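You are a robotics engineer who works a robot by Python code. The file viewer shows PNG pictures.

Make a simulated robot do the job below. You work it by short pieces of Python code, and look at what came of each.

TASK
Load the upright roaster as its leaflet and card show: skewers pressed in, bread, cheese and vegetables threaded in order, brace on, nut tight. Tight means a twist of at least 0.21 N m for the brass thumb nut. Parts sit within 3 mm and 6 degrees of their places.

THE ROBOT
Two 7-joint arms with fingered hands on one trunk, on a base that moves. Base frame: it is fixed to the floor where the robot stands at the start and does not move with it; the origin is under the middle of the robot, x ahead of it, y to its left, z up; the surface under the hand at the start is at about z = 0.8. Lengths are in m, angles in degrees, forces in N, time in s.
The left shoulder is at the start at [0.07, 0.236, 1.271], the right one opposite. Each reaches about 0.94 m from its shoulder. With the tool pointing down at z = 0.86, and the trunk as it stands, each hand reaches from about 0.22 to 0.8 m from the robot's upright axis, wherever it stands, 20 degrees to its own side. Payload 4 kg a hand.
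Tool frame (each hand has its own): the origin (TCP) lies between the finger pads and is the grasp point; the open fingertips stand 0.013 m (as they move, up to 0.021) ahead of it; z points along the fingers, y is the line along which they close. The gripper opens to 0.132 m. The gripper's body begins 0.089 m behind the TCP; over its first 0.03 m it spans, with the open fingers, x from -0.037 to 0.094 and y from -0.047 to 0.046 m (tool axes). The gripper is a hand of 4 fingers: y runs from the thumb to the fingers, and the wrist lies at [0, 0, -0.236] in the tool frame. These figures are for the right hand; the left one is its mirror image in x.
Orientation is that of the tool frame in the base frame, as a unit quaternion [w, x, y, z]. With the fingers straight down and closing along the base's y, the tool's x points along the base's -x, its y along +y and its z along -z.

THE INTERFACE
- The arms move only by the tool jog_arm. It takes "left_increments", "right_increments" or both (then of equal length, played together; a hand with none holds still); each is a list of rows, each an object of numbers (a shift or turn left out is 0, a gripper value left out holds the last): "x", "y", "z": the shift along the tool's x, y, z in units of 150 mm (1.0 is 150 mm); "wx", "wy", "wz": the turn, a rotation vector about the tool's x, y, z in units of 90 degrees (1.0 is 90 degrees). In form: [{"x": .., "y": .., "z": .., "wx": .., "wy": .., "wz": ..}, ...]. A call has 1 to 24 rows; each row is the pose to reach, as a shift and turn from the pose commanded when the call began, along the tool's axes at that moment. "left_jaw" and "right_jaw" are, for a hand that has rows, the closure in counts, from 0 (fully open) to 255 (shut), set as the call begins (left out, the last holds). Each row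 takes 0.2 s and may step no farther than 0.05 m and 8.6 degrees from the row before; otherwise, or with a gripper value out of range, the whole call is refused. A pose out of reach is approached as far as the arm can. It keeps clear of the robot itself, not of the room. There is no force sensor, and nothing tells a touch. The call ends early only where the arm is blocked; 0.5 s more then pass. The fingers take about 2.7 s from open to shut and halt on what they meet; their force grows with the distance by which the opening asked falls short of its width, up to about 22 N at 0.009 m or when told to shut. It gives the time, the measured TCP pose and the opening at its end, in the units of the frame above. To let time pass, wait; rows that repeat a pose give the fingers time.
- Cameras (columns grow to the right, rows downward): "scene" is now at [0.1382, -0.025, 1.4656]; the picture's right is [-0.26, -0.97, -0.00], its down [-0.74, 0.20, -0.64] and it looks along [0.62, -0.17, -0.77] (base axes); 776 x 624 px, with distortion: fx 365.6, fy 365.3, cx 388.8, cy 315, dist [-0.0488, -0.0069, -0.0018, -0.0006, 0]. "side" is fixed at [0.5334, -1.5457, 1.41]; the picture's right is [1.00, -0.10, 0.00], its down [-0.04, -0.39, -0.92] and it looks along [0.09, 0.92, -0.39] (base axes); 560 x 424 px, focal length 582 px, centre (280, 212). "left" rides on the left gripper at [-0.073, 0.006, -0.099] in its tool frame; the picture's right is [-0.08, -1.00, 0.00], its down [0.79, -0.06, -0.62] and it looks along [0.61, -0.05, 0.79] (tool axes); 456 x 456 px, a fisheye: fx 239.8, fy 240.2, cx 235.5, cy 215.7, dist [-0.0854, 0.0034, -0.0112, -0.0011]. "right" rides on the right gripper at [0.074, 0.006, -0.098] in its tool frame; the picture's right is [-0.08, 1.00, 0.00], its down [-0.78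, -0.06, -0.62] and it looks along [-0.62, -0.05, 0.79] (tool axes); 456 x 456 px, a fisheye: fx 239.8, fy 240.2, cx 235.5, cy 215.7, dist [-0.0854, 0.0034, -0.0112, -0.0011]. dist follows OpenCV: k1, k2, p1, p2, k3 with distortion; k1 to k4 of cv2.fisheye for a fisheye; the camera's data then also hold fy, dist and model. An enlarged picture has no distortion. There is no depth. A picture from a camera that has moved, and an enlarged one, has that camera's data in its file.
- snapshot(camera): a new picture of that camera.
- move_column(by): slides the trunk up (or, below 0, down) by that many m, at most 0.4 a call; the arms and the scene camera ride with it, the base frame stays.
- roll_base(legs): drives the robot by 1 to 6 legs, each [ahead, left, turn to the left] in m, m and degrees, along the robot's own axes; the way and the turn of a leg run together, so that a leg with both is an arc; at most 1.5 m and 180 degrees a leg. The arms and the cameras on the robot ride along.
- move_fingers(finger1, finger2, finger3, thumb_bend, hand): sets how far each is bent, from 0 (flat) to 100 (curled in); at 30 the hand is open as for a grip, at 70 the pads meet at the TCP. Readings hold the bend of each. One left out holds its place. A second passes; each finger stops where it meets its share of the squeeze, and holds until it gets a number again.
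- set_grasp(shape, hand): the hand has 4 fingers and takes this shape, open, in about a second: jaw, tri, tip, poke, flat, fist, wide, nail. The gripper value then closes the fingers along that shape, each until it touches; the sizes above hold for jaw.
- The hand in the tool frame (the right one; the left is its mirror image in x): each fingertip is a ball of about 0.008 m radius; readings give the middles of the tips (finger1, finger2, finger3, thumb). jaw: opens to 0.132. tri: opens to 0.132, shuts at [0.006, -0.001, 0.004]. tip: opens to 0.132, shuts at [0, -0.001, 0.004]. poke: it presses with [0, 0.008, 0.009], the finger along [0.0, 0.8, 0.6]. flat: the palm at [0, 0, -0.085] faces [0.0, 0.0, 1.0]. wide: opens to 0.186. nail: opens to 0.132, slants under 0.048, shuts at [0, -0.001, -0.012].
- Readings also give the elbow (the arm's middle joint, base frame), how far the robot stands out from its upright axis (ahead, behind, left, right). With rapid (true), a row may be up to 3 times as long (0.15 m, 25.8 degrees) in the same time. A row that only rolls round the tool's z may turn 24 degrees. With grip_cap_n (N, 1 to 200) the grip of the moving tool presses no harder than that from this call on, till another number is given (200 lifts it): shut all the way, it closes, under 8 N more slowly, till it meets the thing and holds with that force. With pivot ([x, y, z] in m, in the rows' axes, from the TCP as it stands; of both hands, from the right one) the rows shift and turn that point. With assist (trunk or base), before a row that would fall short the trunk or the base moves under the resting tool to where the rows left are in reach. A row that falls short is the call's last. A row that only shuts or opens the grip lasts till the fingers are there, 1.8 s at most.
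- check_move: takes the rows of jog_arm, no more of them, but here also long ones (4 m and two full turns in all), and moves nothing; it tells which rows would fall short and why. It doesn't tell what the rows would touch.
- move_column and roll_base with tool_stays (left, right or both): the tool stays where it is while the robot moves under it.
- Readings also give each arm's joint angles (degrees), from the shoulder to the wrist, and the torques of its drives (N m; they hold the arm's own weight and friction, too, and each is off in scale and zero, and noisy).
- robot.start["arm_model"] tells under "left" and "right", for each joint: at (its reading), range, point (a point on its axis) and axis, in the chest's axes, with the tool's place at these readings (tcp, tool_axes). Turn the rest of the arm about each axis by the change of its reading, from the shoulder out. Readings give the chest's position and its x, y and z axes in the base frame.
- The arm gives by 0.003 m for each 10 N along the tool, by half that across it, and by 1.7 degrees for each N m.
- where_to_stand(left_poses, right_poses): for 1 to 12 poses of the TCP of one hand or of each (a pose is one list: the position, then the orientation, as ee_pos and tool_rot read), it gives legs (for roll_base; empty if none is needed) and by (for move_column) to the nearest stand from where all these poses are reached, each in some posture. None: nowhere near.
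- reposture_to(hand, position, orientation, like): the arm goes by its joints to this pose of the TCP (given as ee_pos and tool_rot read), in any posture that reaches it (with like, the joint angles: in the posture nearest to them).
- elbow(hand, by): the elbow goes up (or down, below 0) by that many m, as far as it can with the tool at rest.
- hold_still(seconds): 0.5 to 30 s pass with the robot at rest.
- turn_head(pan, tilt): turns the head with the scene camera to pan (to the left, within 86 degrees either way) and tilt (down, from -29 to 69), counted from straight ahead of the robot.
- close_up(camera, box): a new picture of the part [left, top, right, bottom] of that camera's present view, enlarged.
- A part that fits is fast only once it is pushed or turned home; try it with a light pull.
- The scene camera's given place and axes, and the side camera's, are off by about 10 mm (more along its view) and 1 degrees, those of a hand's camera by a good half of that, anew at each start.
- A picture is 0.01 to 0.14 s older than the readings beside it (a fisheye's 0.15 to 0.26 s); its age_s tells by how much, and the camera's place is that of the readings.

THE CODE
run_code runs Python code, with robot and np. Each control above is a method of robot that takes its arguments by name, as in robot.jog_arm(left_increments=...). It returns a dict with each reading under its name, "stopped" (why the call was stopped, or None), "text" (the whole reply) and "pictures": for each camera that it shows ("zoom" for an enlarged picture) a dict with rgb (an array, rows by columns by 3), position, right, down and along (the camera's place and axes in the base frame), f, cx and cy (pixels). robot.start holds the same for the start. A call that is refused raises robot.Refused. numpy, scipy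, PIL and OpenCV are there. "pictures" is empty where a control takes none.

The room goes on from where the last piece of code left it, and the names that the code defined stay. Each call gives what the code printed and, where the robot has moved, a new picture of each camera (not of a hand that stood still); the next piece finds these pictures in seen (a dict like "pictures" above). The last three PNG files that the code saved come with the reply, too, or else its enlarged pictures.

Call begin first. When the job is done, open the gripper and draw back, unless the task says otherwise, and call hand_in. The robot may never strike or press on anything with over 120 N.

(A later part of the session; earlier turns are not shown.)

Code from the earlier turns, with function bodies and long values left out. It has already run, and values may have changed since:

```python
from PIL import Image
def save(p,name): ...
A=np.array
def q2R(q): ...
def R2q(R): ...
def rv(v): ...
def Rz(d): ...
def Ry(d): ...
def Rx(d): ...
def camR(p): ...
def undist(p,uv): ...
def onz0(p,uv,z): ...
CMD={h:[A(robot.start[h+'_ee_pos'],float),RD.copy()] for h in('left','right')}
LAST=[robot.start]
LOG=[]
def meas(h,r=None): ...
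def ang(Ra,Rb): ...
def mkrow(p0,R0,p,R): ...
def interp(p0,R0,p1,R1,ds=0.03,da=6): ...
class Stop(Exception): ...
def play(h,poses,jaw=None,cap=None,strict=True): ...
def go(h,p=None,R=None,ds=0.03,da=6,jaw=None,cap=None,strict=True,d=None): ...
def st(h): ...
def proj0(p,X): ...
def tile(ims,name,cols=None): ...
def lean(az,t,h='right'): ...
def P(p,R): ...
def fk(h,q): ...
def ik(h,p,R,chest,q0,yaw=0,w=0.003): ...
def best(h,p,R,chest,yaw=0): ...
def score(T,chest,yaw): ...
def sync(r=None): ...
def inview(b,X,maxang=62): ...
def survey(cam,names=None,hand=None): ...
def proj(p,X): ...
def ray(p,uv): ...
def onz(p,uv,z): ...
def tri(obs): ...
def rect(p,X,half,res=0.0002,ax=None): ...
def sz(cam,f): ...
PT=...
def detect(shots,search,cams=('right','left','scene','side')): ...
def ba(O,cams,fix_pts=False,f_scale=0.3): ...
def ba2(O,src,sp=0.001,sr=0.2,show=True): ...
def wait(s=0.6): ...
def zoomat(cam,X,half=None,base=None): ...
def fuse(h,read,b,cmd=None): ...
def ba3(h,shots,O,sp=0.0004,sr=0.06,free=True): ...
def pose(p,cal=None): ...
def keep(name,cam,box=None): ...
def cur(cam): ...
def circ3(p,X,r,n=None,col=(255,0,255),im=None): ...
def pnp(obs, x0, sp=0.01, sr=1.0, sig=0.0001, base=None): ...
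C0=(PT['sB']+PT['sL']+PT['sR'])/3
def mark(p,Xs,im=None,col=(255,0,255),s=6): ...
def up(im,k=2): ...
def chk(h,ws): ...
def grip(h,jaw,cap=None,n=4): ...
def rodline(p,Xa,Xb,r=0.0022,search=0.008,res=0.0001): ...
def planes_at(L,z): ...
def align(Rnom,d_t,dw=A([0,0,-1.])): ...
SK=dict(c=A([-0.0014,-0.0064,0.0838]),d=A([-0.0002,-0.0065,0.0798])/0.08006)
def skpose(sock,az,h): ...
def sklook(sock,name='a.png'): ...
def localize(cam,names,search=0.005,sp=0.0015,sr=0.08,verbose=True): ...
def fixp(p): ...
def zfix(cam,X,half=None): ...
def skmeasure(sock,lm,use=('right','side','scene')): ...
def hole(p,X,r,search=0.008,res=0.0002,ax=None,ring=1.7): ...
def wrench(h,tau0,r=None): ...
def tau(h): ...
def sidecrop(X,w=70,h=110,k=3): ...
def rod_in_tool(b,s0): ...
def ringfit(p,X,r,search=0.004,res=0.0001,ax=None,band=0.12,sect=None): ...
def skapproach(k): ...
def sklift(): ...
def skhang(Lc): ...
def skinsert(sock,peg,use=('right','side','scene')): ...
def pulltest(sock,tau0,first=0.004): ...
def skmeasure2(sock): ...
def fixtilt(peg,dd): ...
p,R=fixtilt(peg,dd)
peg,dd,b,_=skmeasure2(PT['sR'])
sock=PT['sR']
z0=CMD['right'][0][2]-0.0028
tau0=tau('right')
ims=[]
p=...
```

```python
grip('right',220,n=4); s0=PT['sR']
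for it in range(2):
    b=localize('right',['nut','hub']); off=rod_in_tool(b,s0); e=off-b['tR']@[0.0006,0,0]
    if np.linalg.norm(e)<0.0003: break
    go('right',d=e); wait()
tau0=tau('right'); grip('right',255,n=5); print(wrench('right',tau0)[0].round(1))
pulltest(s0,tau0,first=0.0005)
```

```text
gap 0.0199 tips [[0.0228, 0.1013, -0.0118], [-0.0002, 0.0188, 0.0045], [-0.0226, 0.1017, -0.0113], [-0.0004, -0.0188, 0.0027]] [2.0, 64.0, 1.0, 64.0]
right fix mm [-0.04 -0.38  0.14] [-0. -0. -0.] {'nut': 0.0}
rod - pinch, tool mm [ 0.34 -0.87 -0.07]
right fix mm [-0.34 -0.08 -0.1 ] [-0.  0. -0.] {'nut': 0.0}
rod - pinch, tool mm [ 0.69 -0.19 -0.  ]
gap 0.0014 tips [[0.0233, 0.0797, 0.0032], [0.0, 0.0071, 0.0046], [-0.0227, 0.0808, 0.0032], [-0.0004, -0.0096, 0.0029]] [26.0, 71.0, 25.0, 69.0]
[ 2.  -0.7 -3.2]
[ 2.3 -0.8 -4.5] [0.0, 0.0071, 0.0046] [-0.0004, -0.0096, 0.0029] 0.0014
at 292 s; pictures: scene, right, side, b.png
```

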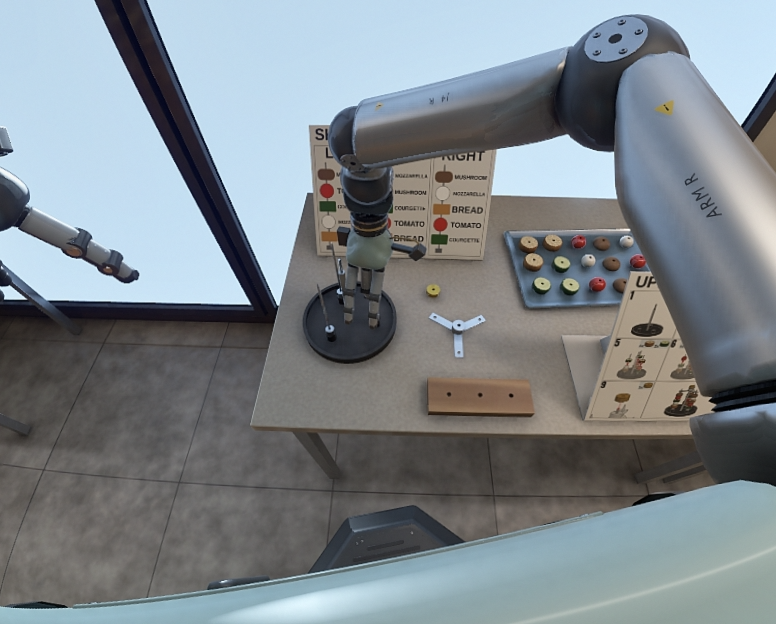

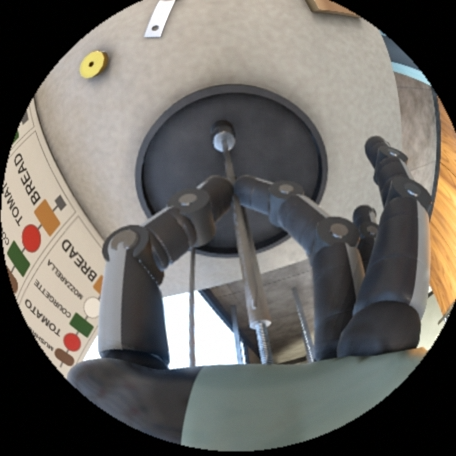

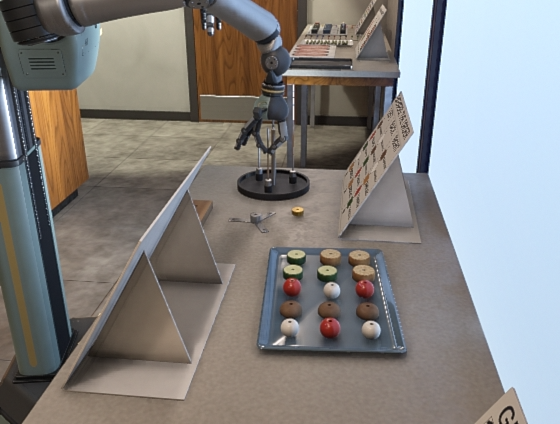

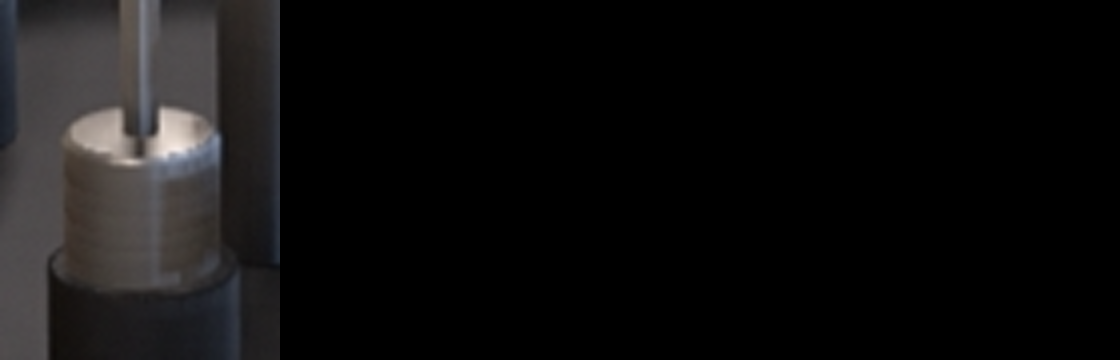

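```python
go('right',d=[0,0,-0.002],ds=0.0015); grip('right',205,n=4)
go('right',[CMD['right'][0][0],CMD['right'][0][1],1.06],ds=0.012); go('right',[0.55,-0.27,1.12],lean(200,0)); wait()
localize('scene',['nut','hub','F1','M1','B1']); cur('side')
zs_=zfix('scene',C0+[0,0,0.14],80); zd=zoomat('side',C0+[0,0,0.14]); zl=zfix('scene',C0+[0,0,0.05],80); zdl=zoomat('side',C0+[0,0,0.05])
for n in('sB','sL','sR'):
    s0=PT[n]; L=[rodline(pp,s0+[0,0,0.15],s0+[0,0,0.10],search=0.005) for pp in(zs_,zd)]
    print(n,[((planes_at(L,zz)[0]-s0)*1000).round(2) for zz in(0.93,0.995)])
Xs=[PT[n]+[0,0,0.166] for n in('sB','sL','sR')]+[PT['post']]
Image.fromarray(mark(zs_,Xs)).save('a.png'); Image.fromarray(up(mark(zd,Xs))).save('b.png')
```

```text
gap 0.0252 tips [[0.0232, 0.1026, -0.013], [0.0005, 0.021, 0.0046], [-0.0227, 0.1009, -0.0116], [0.0002, -0.0231, 0.0041]] [0.0, 62.0, 1.0, 62.0]
scene fix mm [-0.21  0.24 -0.11] [-0.03 -0.01  0.01] {'nut': 0.04, 'hub': 0.04, 'F1': 0.01, 'M1': 0.03}
sB [array([-0.3 , -0.02, 99.45]), array([ -0.37,   0.49, 164.45])]
sL [array([-0.17,  0.48, 99.32]), array([ -0.3 ,   0.46, 164.32])]
sR [array([-0.07,  0.41, 99.43]), array([ -0.46,   0.31, 164.43])]
at 301 s; pictures: scene, right, side, a.png, b.png
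```

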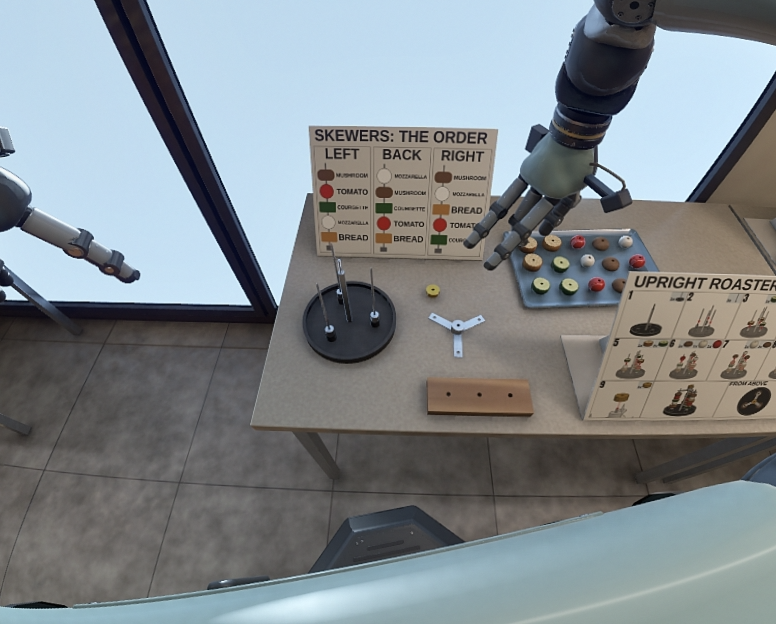

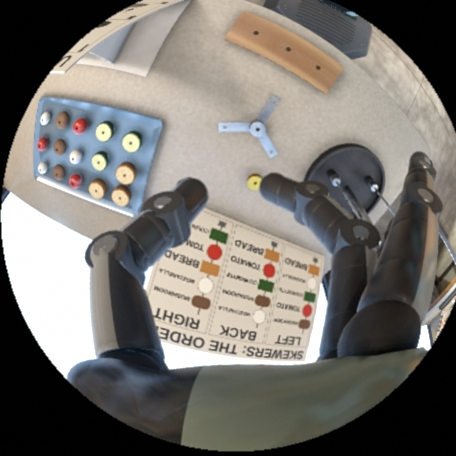

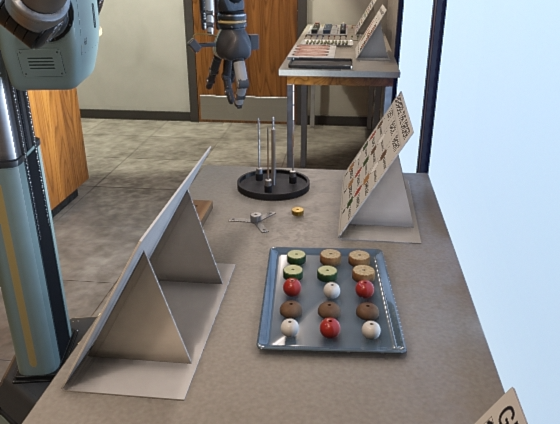

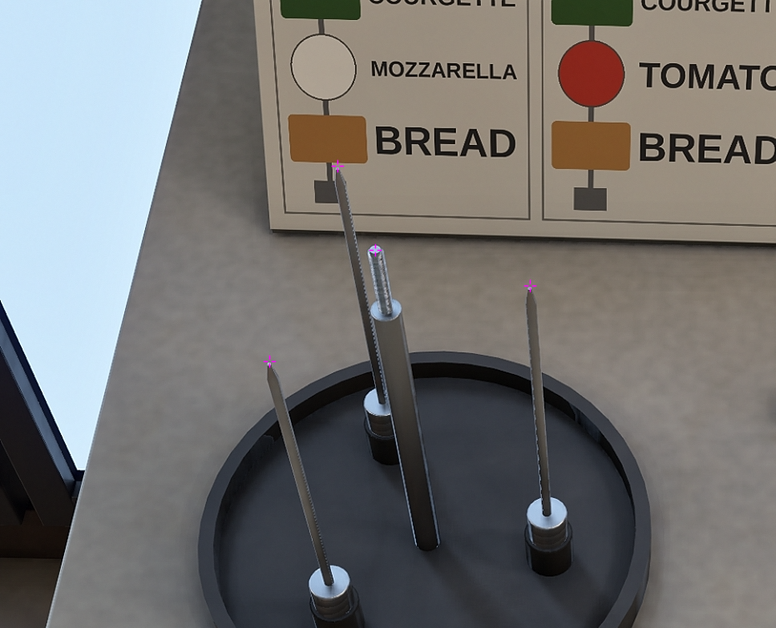

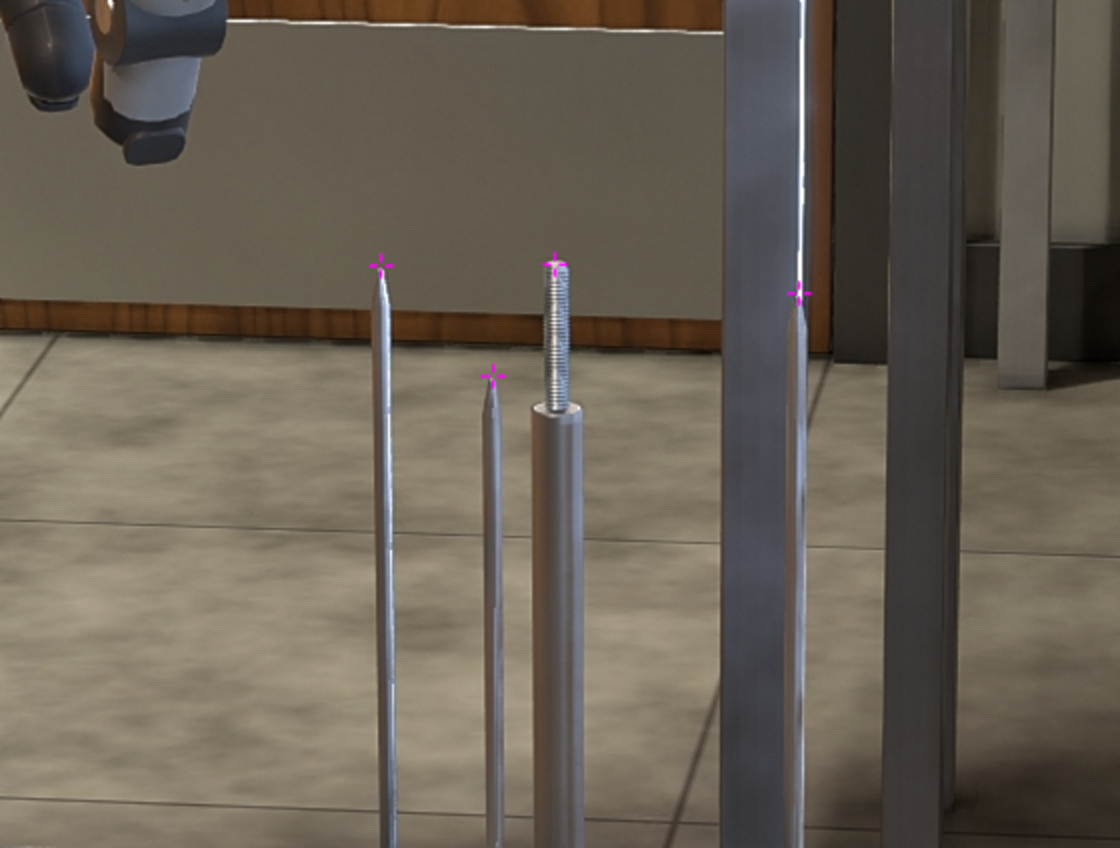

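```python
TIP={n:PT['s'+n]+[-0.0004,0.0004,0.1655] for n in 'BLR'}
r=robot.roll_base(legs=[[0.075,-0.18,0],[0,0,30]]); print(r['stopped'],r['robot x, y, heading'])
r=robot.move_column(by=0.025); print(r['stopped'],r['chest position'])
r=robot.turn_head(pan=-48,tilt=55); wait(); sync(); st('right'); st('left')
b=localize('scene',['nut','hub','F1','M1','B1','F2','M2','B2'],search=0.012,sp=0.004,sr=0.4)
b=localize('right',['nut','hub','F1','M1','B1'],search=0.012,sp=0.004,sr=0.4)
```

```text
None [0.1322, -0.1599, 30.0]
None [0.136, -0.1571, 1.3215]
right t 306.7 meas [ 0.7022 -0.163   1.1459] err mm [0. 0. 0.] deg [0. 0. 0.] gap 0.0252 q [136.6, 46.0, -128.6, 111.0, -77.0, 27.6, 37.3] elb [0.594, -0.4348, 1.4962] tau [15.45, -6.83, 4.81, -1.86, -0.41, 0.05, 0.29]
left t 306.7 meas [0.3599 0.3126 1.2325] err mm [0. 0. 0.] deg [0. 0. 0.] gap 0.1316 q [155.2, 47.0, -132.9, 118.0, -81.5, 39.7, -122.4] elb [0.0634, 0.3458, 1.5409] tau [14.11, -3.89, 7.99, -3.85, -0.17, -0.08, 0.0]
scene fix mm [-0.1  -0.06 -0.63] [ 0.03 -0.02  0.02] {'nut': 0.04, 'hub': 0.04, 'F1': 0.1, 'M1': 0.01, 'B1': 0.07, 'F2': 0.04, 'M2': 0.01, 'B2': 0.02}
right fix mm [-0.79 -0.27 -0.56] [ 0.   -0.13  0.06] {'nut': 0.05, 'hub': 0.05, 'M1': 0.04, 'B1': 0.02}
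at 307 s; pictures: scene, right, left, side, 774_zoom.png, 775_zoom.png, 776_zoom.png
```

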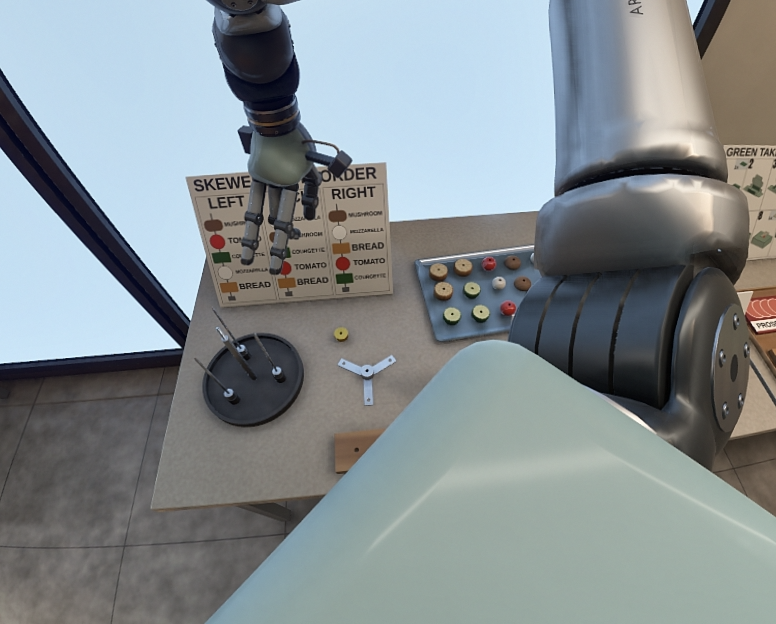

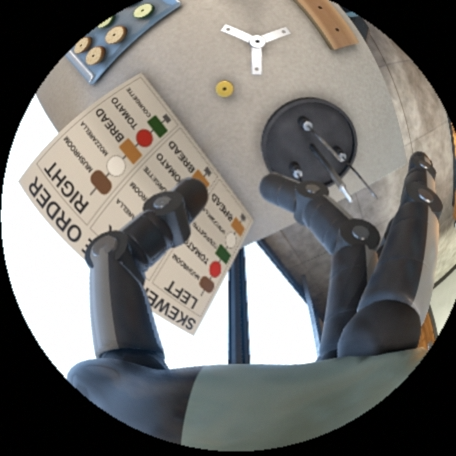

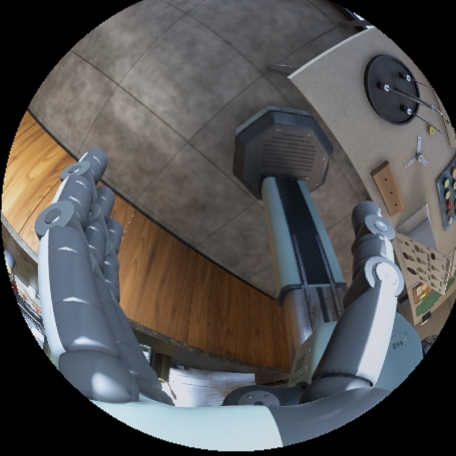

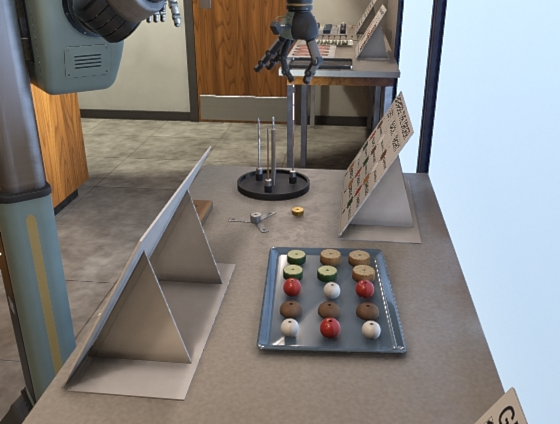

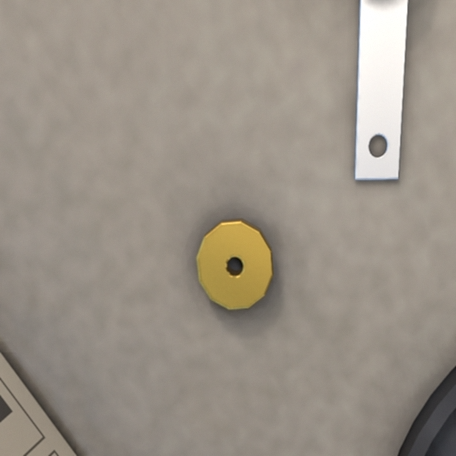

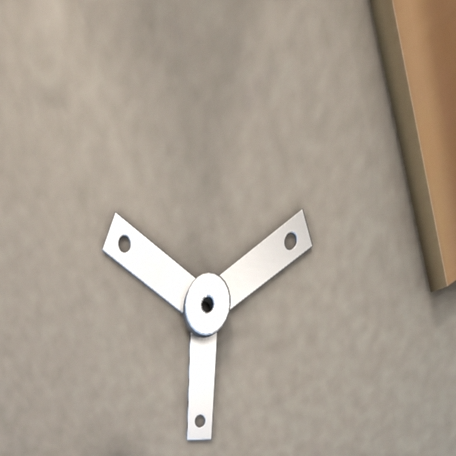

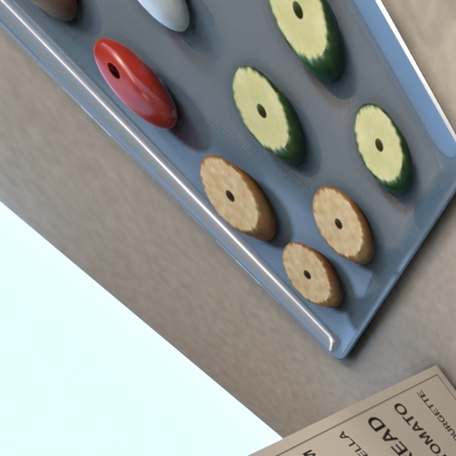

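```python
zs_=keep('t','side',[240,235,420,365])
KIND={'B1':'bread','M1':'bread','B2':'bread','F1':'courg','F2':'courg','M2':'courg','F3':'tomato','M3':'mozz','B3':'tomato','F4':'mush','M4':'mush','B4':'mush','F5':'mozz','M5':'tomato','B5':'mozz'}
ZT={'tomato':0.842,'mozz':0.837,'mush':0.830}
su={'F3':(162,151),'M3':(286,163),'B3':(388,156),'F4':(157,224),'M4':(277,227),'B4':(397,230),'F5':(155,279),'M5':(280,276),'B5':(408,286)}
for n,u in su.items(): PT[n]=onz(zs_,u,ZT[KIND[n]])
print(chk('right',[([0.72,-0.45,1.05],lean(170,0)),([0.72,-0.6,1.0],lean(170,0))]))
go('right',[0.72,-0.40,1.08],lean(170,0)); go('right',[0.72,-0.58,1.02],lean(170,0)); wait(); st('right')
b=localize('right',['F1','M1','B1','F2','M2','B2'])
ims=[]
for n in su:
    z=zfix('right',PT[n]); h=hole(z,PT[n],0.0032,0.014,ring=1.5); X,e=tri([(z,h['uv']),(zs_,su[n])]); print(n,KIND[n],X,e,round(h['score'],2),round(h['r'],4),round(h['rms'],2)); ims.append(h['vis']); PT[n]=X
tile(ims,'a.png',5)
```

```text
right hand would fall short: row 1, 2 (row 1: joint 3, 5 at its end (1 is at the shoulder); short by 0.133 m and 26.0 degrees; another posture of the arm reaches the last pose; with assist the robot looks for a place from which the rows are in reach)
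right t 310.8 meas [ 0.7167 -0.3235  1.0999] err mm [ -3.3 256.5  79.9] deg [ 0.11 -0.01 19.98] gap 0.0252 q [150.5, 69.3, -146.6, 115.4, -83.9, 17.1, 57.3] elb [0.5472, -0.557, 1.4313] tau [11.43, -15.39, 5.17, -0.72, -0.35, 0.05, 0.32]
no landmarks for right
F3 tomato [ 0.639  -0.5845  0.8476] [1.81 1.81] 0.13 0.0032 0.42
M3 mozz [ 0.718  -0.582   0.8335] [0.02 0.02] 0.09 0.0032 0.3
B3 tomato [ 0.7716 -0.601   0.8448] [5.24 5.24] 0.1 0.0035 0.33
F4 mush [ 0.634  -0.6421  0.8327] [2.52 2.52] 0.11 0.003 0.38
M4 mush [ 0.6977 -0.657   0.8362] [1.56 1.56] 0.13 0.0038 0.33
B4 mush [ 0.776  -0.6517  0.8286] [4.85 4.85] 0.05 0.0038 0.27
F5 mozz [ 0.6234 -0.713   0.8435] [1.03 1.03] 0.91 0.0027 0.03
M5 tomato [ 0.6857 -0.7222  0.8473] [3.44 3.44] 1.0 0.0025 0.02
B5 mozz [ 0.7603 -0.7265  0.8403] [1.38 1.38] 0.03 0.0031 0.2
at 311 s; pictures: scene, right, side, a.png
```

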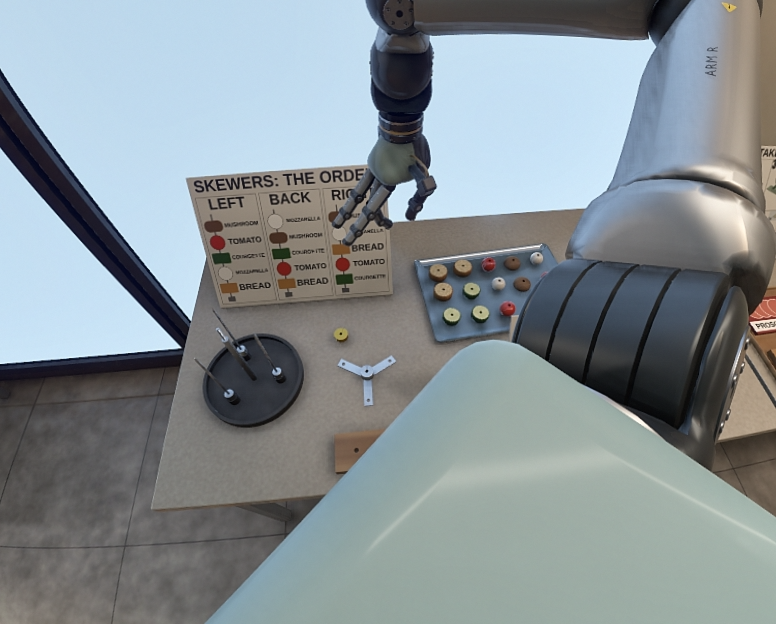

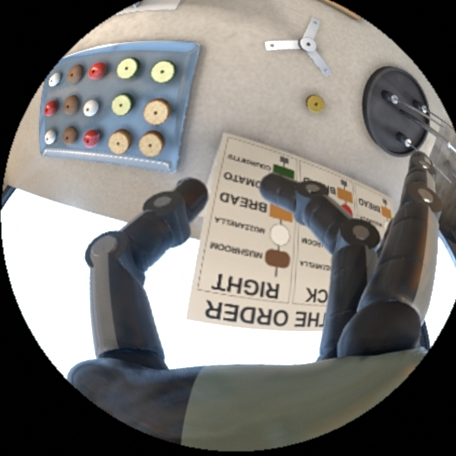

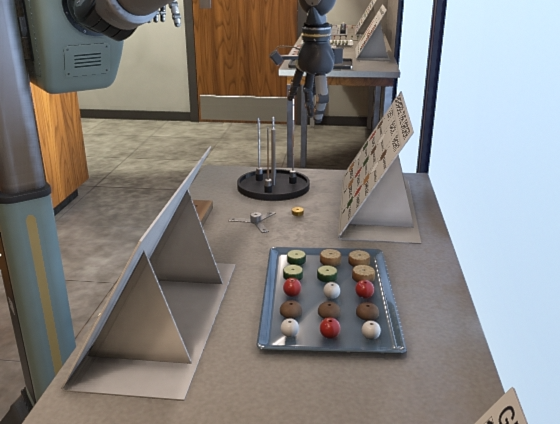

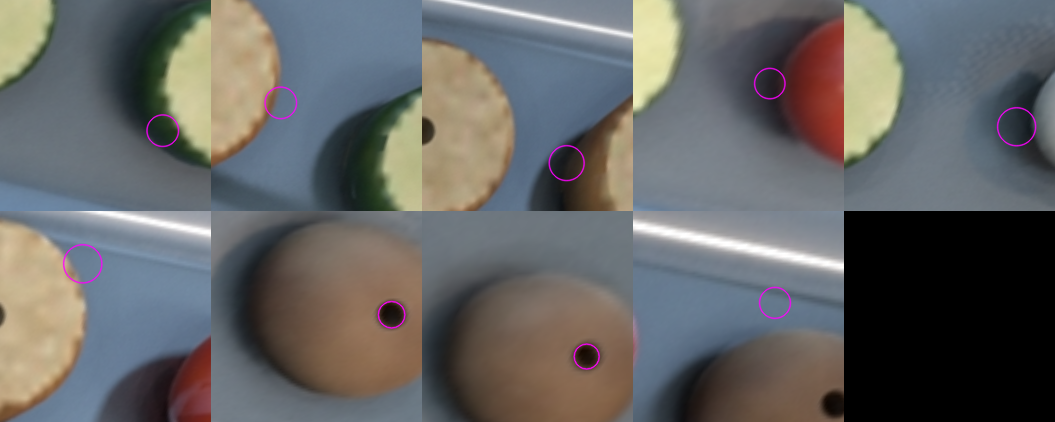

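```python
for l in LOG[-2:]: print([x for x in l[3]['text'].split('\n') if not any(x.startswith(k) for k in('left_','right_','chest','head','trunk','robot x','stands','time'))], l[3]['right_ee_pos'])
def play(h,poses,jaw=None,cap=None,strict=True,pre=True):
    r=None
    for i in range(0,len(poses),20):
        ch=poses[i:i+20]; p0,R0=CMD[h]
        kw={h+'_increments':[mkrow(p0,R0,p,R) for p,R in ch]}
        if pre and (np.linalg.norm(ch[-1][0]-p0)>0.02 or ang(R0,ch[-1][1])>5):
            c=robot.check_move(**kw)['text'].split('\n')[0]
            if not c.startswith('every'): raise Stop('not moved: '+c)
        if jaw is not None and i==0: kw[h+'_jaw']=jaw
        if cap is not None and i==0: kw['grip_cap_n']=cap
        r=robot.jog_arm(**kw); LAST[0]=r
        CMD[h]=[ch[-1][0].copy(),ch[-1][1].copy()]
        pm,Rm=meas(h)
        LOG.append((h,CMD[h][0].copy(),CMD[h][1].copy(),{k:v for k,v in r.items() if k!='pictures'},None))
        if r['stopped'] or 'short' in r['text'] or np.linalg.norm(pm-CMD[h][0])>0.012 or ang(Rm,CMD[h][1])>4:
            print('STOPPED',r['stopped'],[x for x in r['text'].split('\n') if 'short' in x],'cmd',CMD[h][0],'meas',pm); CMD[h]=[pm,Rm]
            if strict: raise Stop(r['stopped'])
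            return r
    return r
sync()
for n,u in su.items(): PT[n]=onz(zs_,u,ZT[KIND[n]])
def chkpath(h,ws):
    p0,R0=CMD[h]; c=robot.check_move(**{h+'_increments':[mkrow(p0,R0,A(p,float),R) for p,R in ws]}); return c['text'].split('\n')[0][:230]
R=lean(170,0)
print(chkpath('right',[([0.70,-0.25,1.04],R),([0.70,-0.25,0.92],R),([0.70,-0.5,0.92],R),([0.72,-0.6,0.92],R),([0.72,-0.6,0.98],R)]))
for n in KIND: print(n,chkpath('right',[([0.70,-0.25,1.04],R),([0.70,-0.25,0.92],R),([0.70,-0.45,0.90],R),([PT[n][0],PT[n][1],0.90],R),([PT[n][0],PT[n][1],0.815],R)]))
```

```text
['right hand out of reach, approached as far as the arm can: row 8 (row 8: joint 3, 5 at its end (1 is at the shoulder); short by 0.015 m and 3.0 degrees)', "right joints allow a turn about the tool's z of: [110.0, -230.0]"] [0.7149, -0.321, 1.1023]
['right hand out of reach, approached as far as the arm can: row 1 (row 1: joint 3, 5 at its end (1 is at the shoulder); short by 0.023 m and 0.0 degrees)', "right joints allow a turn about the tool's z of: [110.0, -230.0]"] [0.7166, -0.3236, 1.0998]
every row is in reach
B1 every row is in reach
M1 every row is in reach
B2 every row is in reach
F1 every row is in reach
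F2 every row is in reach
M2 every row is in reach
F3 every row is in reach
M3 every row is in reach
B3 every row is in reach
F4 every row is in reach
M4 every row is in reach
B4 every row is in reach
F5 every row is in reach
M5 every row is in reach
B5 every row is in reach
at 311 s; pictures: scene, side
```

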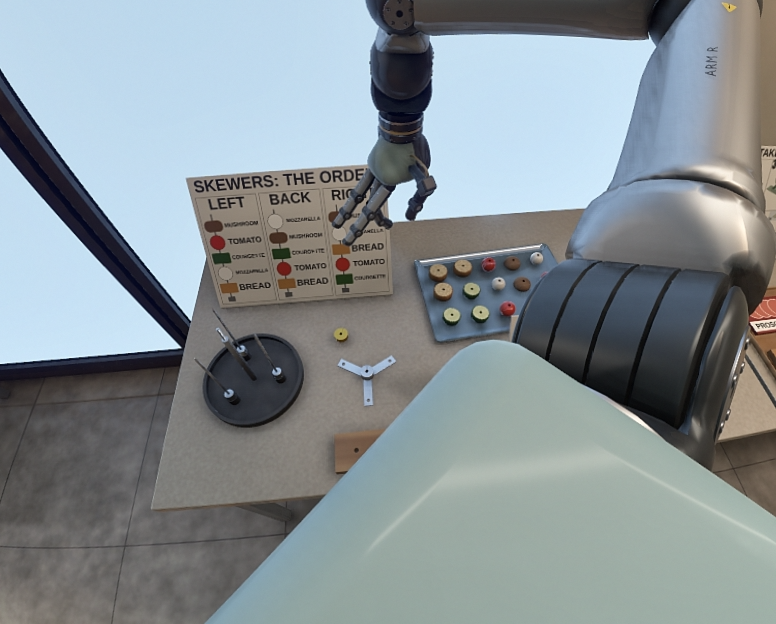

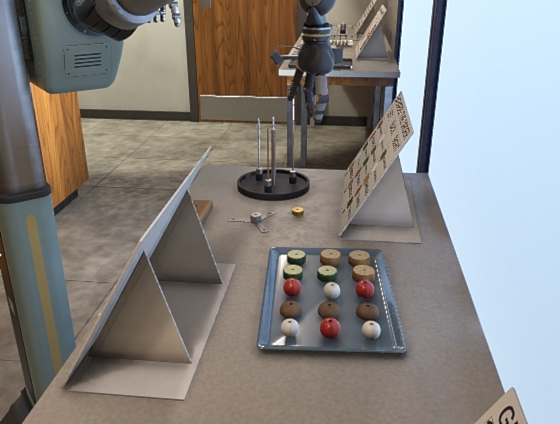

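```python
R=lean(190,0)
go('right',[0.68,-0.25,1.04],R); go('right',[0.68,-0.25,0.93],R); go('right',[0.69,-0.45,0.93],R); go('right',[0.72,-0.58,0.94],R); wait(); st('right')
b=localize('right',['F1','M1','B1','F2','M2','B2'])
ims=[]
for n in su:
    z=zfix('right',PT[n]); h=hole(z,PT[n],0.003,0.012,ring=1.5); X,e=tri([(z,h['uv']),(zs_,su[n])]); print(n,KIND[n],X,e,round(h['score'],2),round(h['r'],4),round(h['rms'],2)); ims.append(h['vis'])
    if e.max()<0.6: PT[n]=X
tile(ims,'a.png',5)
cur('side'); z1=zoomat('side',PT['M2']+[0,0.02,-0.005]); z2=zoomat('side',PT['M4']+[0,-0.02,-0.005]); Image.fromarray(up(z1)).save('b.png'); Image.fromarray(up(z2)).save('c.png')
```

```text
right t 318.0 meas [ 0.7189 -0.583   0.9398] err mm [-1.1 -3.  -0.2] deg [-0.11 -0.01 -0.13] gap 0.0252 q [89.5, 101.6, -102.5, 91.9, -77.0, -0.4, 10.3] elb [0.45, -0.6475, 1.3199] tau [5.0, 0.47, 5.26, 1.08, -0.45, 0.06, 0.3]
right fix mm [-1.29  0.84 -0.01] [ 0.01 -0.04  0.09] {'F1': 0.12, 'M1': 0.15, 'F2': 0.01, 'M2': 0.02}
F3 tomato [ 0.6428 -0.5688  0.8382] [0.1 0.1] 1.73 0.0032 0.01
M3 mozz [ 0.7174 -0.5845  0.835 ] [0.08 0.08] 0.65 0.0033 0.01
B3 tomato [ 0.7799 -0.5885  0.839 ] [0.08 0.08] 1.56 0.0032 0.03
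F4 mush [ 0.6331 -0.6336  0.8273] [0.58 0.58] 2.01 0.0032 0.01
M4 mush [ 0.7022 -0.6435  0.8277] [0.29 0.29] 1.73 0.0033 0.01
B4 mush [ 0.7711 -0.6533  0.8279] [0.13 0.13] 1.79 0.0033 0.01
F5 mozz [ 0.6242 -0.6985  0.8336] [0.16 0.16] 1.26 0.0032 0.02
M5 tomato [ 0.6921 -0.7082  0.838 ] [0.13 0.13] 1.76 0.0032 0.01
B5 mozz [ 0.7617 -0.718   0.834 ] [0.25 0.25] 1.21 0.0032 0.01
at 318 s; pictures: scene, right, side, a.png, b.png, c.png
```

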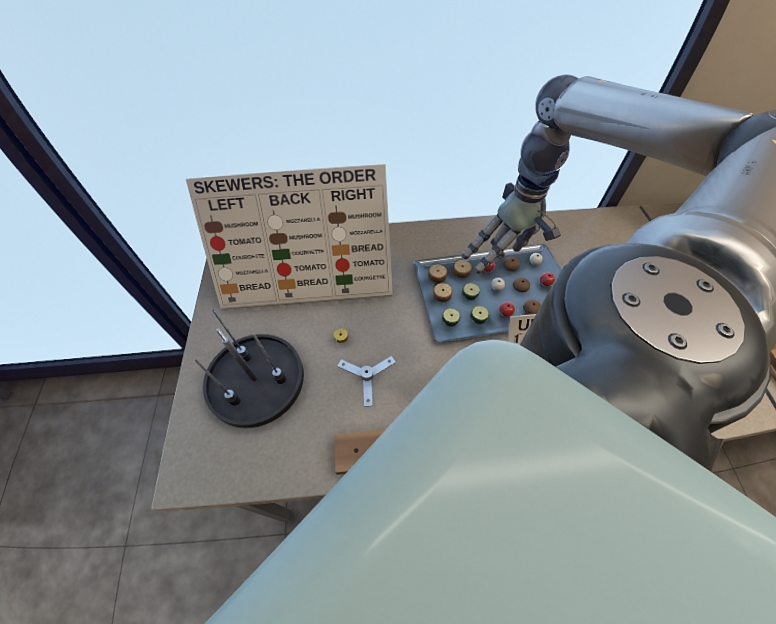

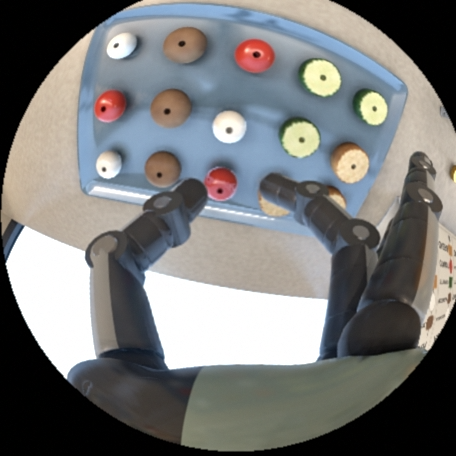

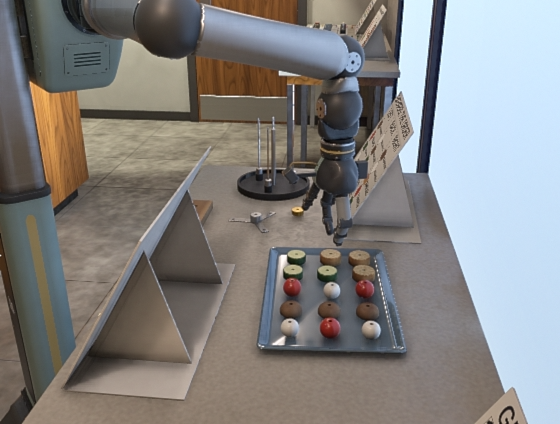

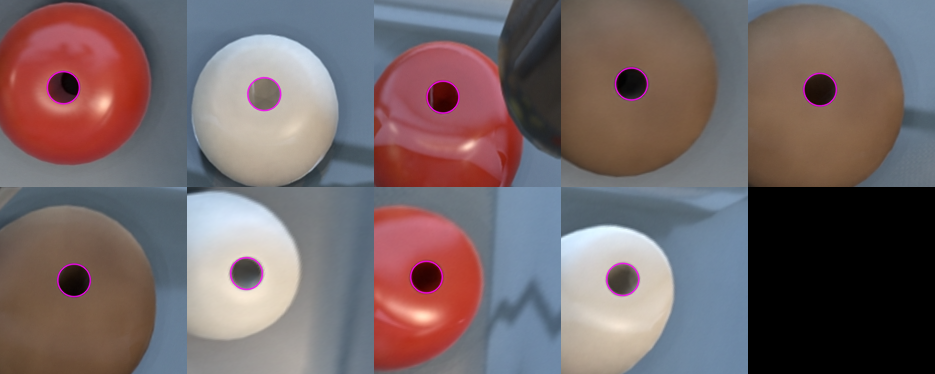

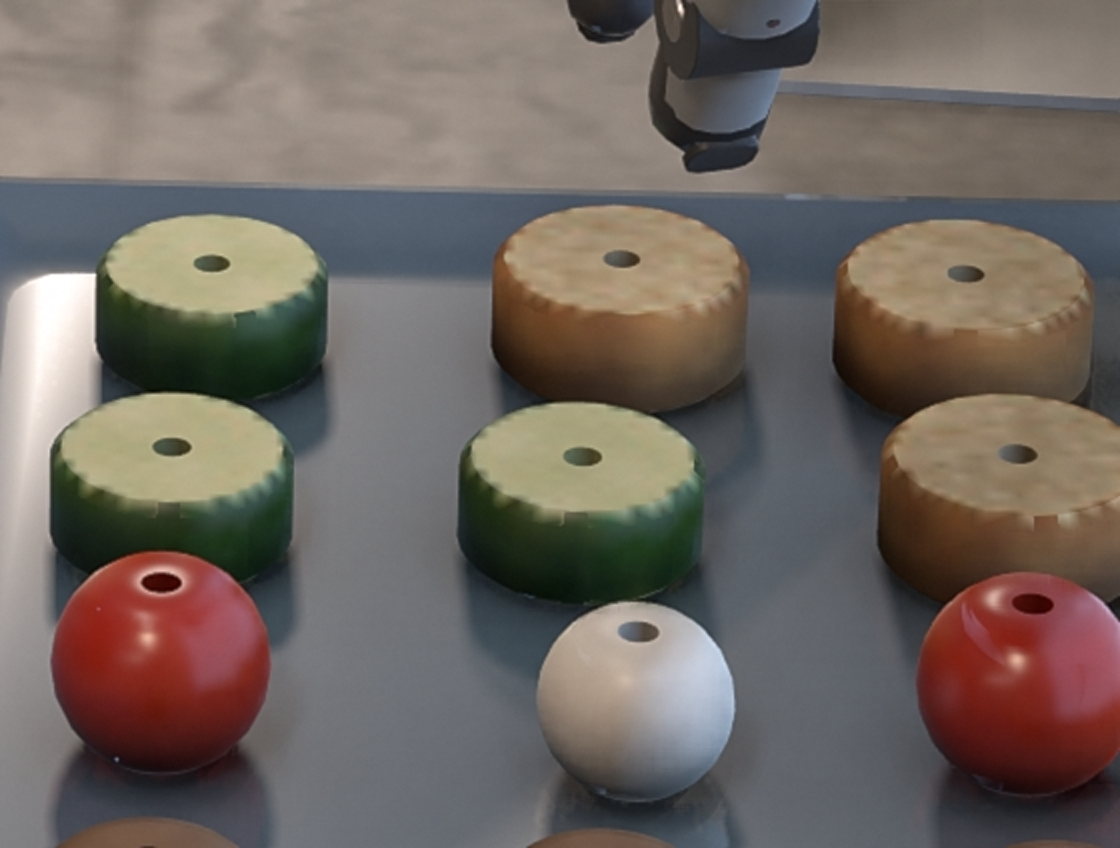

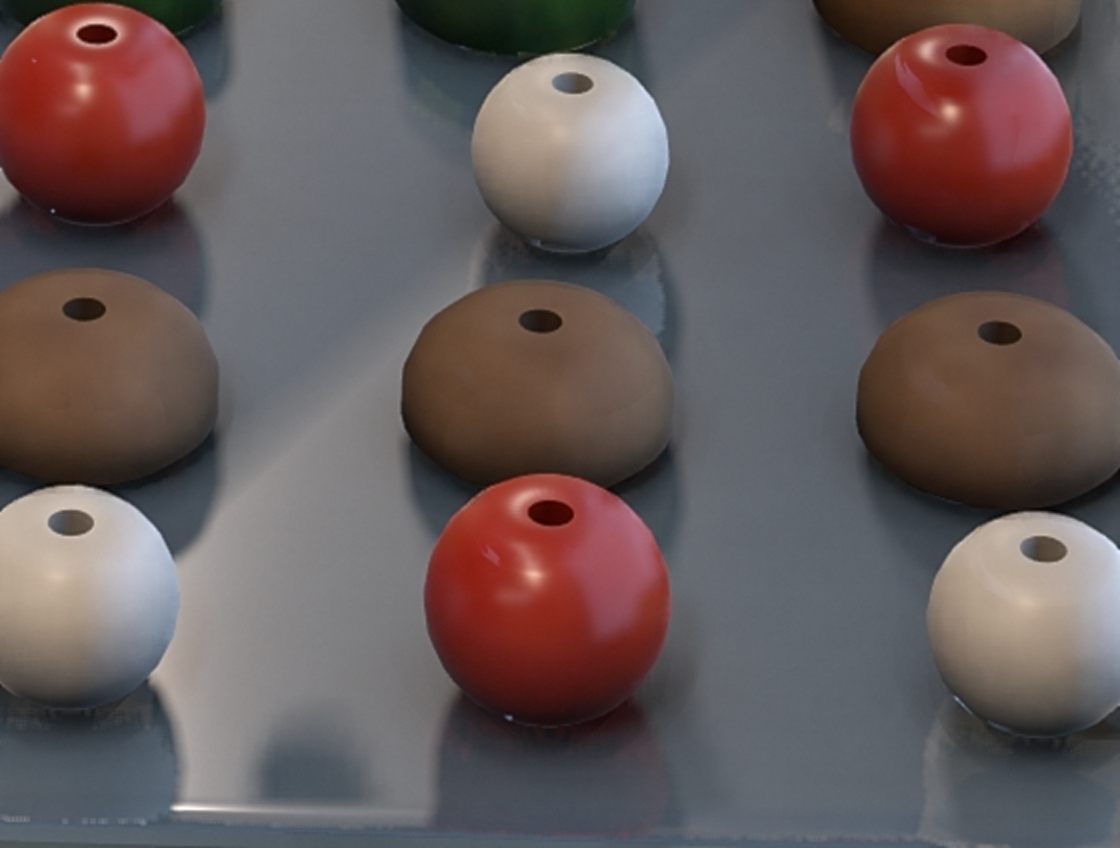

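```python
FLOOR=0.8078
RAD={'bread':0.023,'courg':0.021,'tomato':0.0177,'mozz':0.0158,'mush':0.0208}
HGT={'bread':0.020,'courg':0.0177,'tomato':0.0306,'mozz':0.0263,'mush':0.020}
GZ={'bread':0.8225,'courg':0.8222,'tomato':0.8276,'mozz':0.8252,'mush':0.8218}
LEFT=set(KIND)
def jawfor(g): return int(round(255*(1-g/0.132)))
def handpts(g):
    out=[]; o=(g-0.037)/2
    def chain(ps,r):
        ps=A(ps)
        for a,b in zip(ps[:-1],ps[1:]):
            for t in np.linspace(0,1,5): out.append(np.r_[a+(b-a)*t,r])
    chain([(0,.026+o,.005),(0,.041+o,-.012),(0,.052+o*.6,-.045),(0,.033,-.095)],.009)
    chain([(0,-.028-o,.003),(0,-.037-o,-.017),(0,-.056-o*.6,-.048),(0,-.035,-.09)],.0105)
    for x in(.023,-.023): chain([(x,.102,-.011),(x,.086,-.026),(x,.065,-.053),(x,.033,-.095)],.009)
    out.append([0.085,0.005,-0.112,0.024]); out.append([-0.045,0,-0.12,0.02])
    return A(out)
def seg_d(Pw,a,b):
    a,b=A(a),A(b); t=np.clip((Pw-a)@(b-a)/((b-a)@(b-a)),0,1); return np.linalg.norm(Pw-a-t[:,None]*(b-a),axis=1)
def clearance(n,az,left):
    k=KIND[n]; H=handpts(2*RAD[k]+0.012); R=lean(az,0); Pw=A([PT[n][0],PT[n][1],GZ[k]])+H[:,:3]@R.T; c=1
    for m in left:
        if m==n: continue
        dr=np.maximum(np.linalg.norm(Pw[:,:2]-PT[m][:2],axis=1)-RAD[KIND[m]],0); dz=np.maximum(Pw[:,2]-PT[m][2],0); c=min(c,(np.hypot(dr,dz)-H[:,3]).min())
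    for a,b in EDGES: c=min(c,(seg_d(Pw,a,b)-H[:,3]).min())
    return c
bs=cur('side'); zt=keep('t','side',[240,235,420,365])
TC=[onz(zt,u,0.819) for u in[(92,47),(445,55),(523,372),(50,362)]]; print(np.round(TC,3))
EDGES=[(TC[i],TC[(i+1)%4]) for i in range(4)]+[([0.785,-0.336,0.805],[0.9207,-0.3604,1.068]),([0.785,-0.336,0.805],[0.875,0.07,0.805]),([0.4967,-0.4189,1.0635],[0.41,-0.83,1.0635])]
ORDER=[('F1','R'),('M1','L'),('B1','B'),('F3','R'),('M3','L'),('B3','B'),('F2','L'),('M2','B'),('B2','R'),('F4','B'),('F5','R'),('M5','L'),('M4','L'),('B4','R'),('B5','B')]
left=set(KIND); AZ={}
for n,s in ORDER:
    cs=[(min(clearance(n,az,left),0.014)-abs(az-195)*2e-5,az) for az in range(130,260,5)]; AZ[n]=max(cs)[1]; print(n,KIND[n],s,AZ[n],round(clearance(n,AZ[n],left)*1000,1)); left.discard(n)
PINCH=A([0.0003,-0.0005])
def holeintool(n,b,ztool=None,search=0.005):
    if ztool is None: X=PT[n]
    else: X=b['tp']+b['tR']@[PINCH[0],PINCH[1],ztool]
    z=zfix('right',X,50) if 'vis' in b else zoomat('right',X,50)
    h=hole(z,X,0.0032,search,res=0.0001,ring=1.5); h['t']=b['tR'].T@(h['X']-b['tp']); h['z']=z; return h
def nearlm(n):
    o=sorted([m for m in LEFT if m!=n],key=lambda m:np.linalg.norm(PT[m]-PT[n]))[:4]; return o
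def approach(n):
    k=KIND[n]; R=lean(AZ[n],0); X=PT[n]; jw=jawfor(2*RAD[k]+0.012)
    go('right',[X[0],X[1],0.90],R,jaw=jw,cap=200); go('right',[X[0],X[1],GZ[k]+0.032],ds=0.012); wait()
    for it,dz in enumerate([0.004,0,0]):
        b=localize('right',[n]+nearlm(n),sp=0.002); h=holeintool(n,b); e=h['t'][:2]-PINCH
        print('hole in tool',(h['t']*1000).round(2),'score',round(h['score'],2),'r',round(h['r'],4),'z err',round((b['tp'][2]-GZ[k])*1000,2))
        if h['score']<0.2 or h['rms']>0.15: raise Stop('hole not found')
        d=b['tR']@np.r_[e,0]; d[2]=GZ[k]+dz-b['tp'][2]
        if it==2 and np.abs(d).max()<0.0007: break
        go('right',d=d,ds=0.007); wait()
    return b,h
b,h=approach('F1'); st('right')
Image.fromarray(up(mark(h['z'],[h['X']]))).save('a.png'); Image.fromarray(sidecrop(PT['F1'],150,120,3)).save('b.png')
```

```text
[[ 0.614 -0.387  0.819]
 [ 0.861 -0.422  0.819]
 [ 0.809 -0.779  0.819]
 [ 0.563 -0.748  0.819]]
F1 courg R 230 11.2
M1 bread L 220 5.1
B1 bread B 235 9.4
F3 tomato R 225 14.8
M3 mozz L 195 1.7
B3 tomato B 255 13.0
F2 courg L 130 14.6
M2 courg B 215 15.5
B2 bread R 215 13.8
F4 mush B 135 14.3
F5 mozz R 205 15.5
M5 tomato L 215 16.6
M4 mush L 195 29.7
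B4 mush R 210 15.0
B5 mozz B 195 14.4
right fix mm [-0.83  1.29  0.18] [-0.   -0.    0.02] {'F1': 0.03, 'F2': 0.01, 'M2': 0.02}
hole in tool [-0.34 -1.34 28.87] score 0.77 r 0.0033 z err 32.13
right fix mm [-1.    1.54  0.38] [-0.01 -0.01 -0.01] {'F1': 0.02, 'F2': 0.04, 'M2': 0.03}
hole in tool [ 0.45 -0.44  0.71] score 0.73 r 0.0033 z err 3.97
right fix mm [-0.4   1.35  0.52] [-0.01 -0.02  0.01] {'F1': 0.03, 'F2': 0.03, 'M2': 0.04}
hole in tool [ 0.66 -0.4  -3.26] score 0.72 r 0.0033 z err 0.0
right t 324.8 meas [ 0.6669 -0.4395  0.8203] err mm [-1.  -1.2 -1.8] deg [-0.3   0.11 -0.2 ] gap 0.0527 q [73.9, 88.4, -110.3, 107.1, -55.2, -10.6, -4.3] elb [0.5153, -0.6129, 1.297] tau [7.54, 5.82, 4.11, 1.82, -0.5, 0.07, 0.31]
at 325 s; pictures: scene, right, side, a.png, b.png
```

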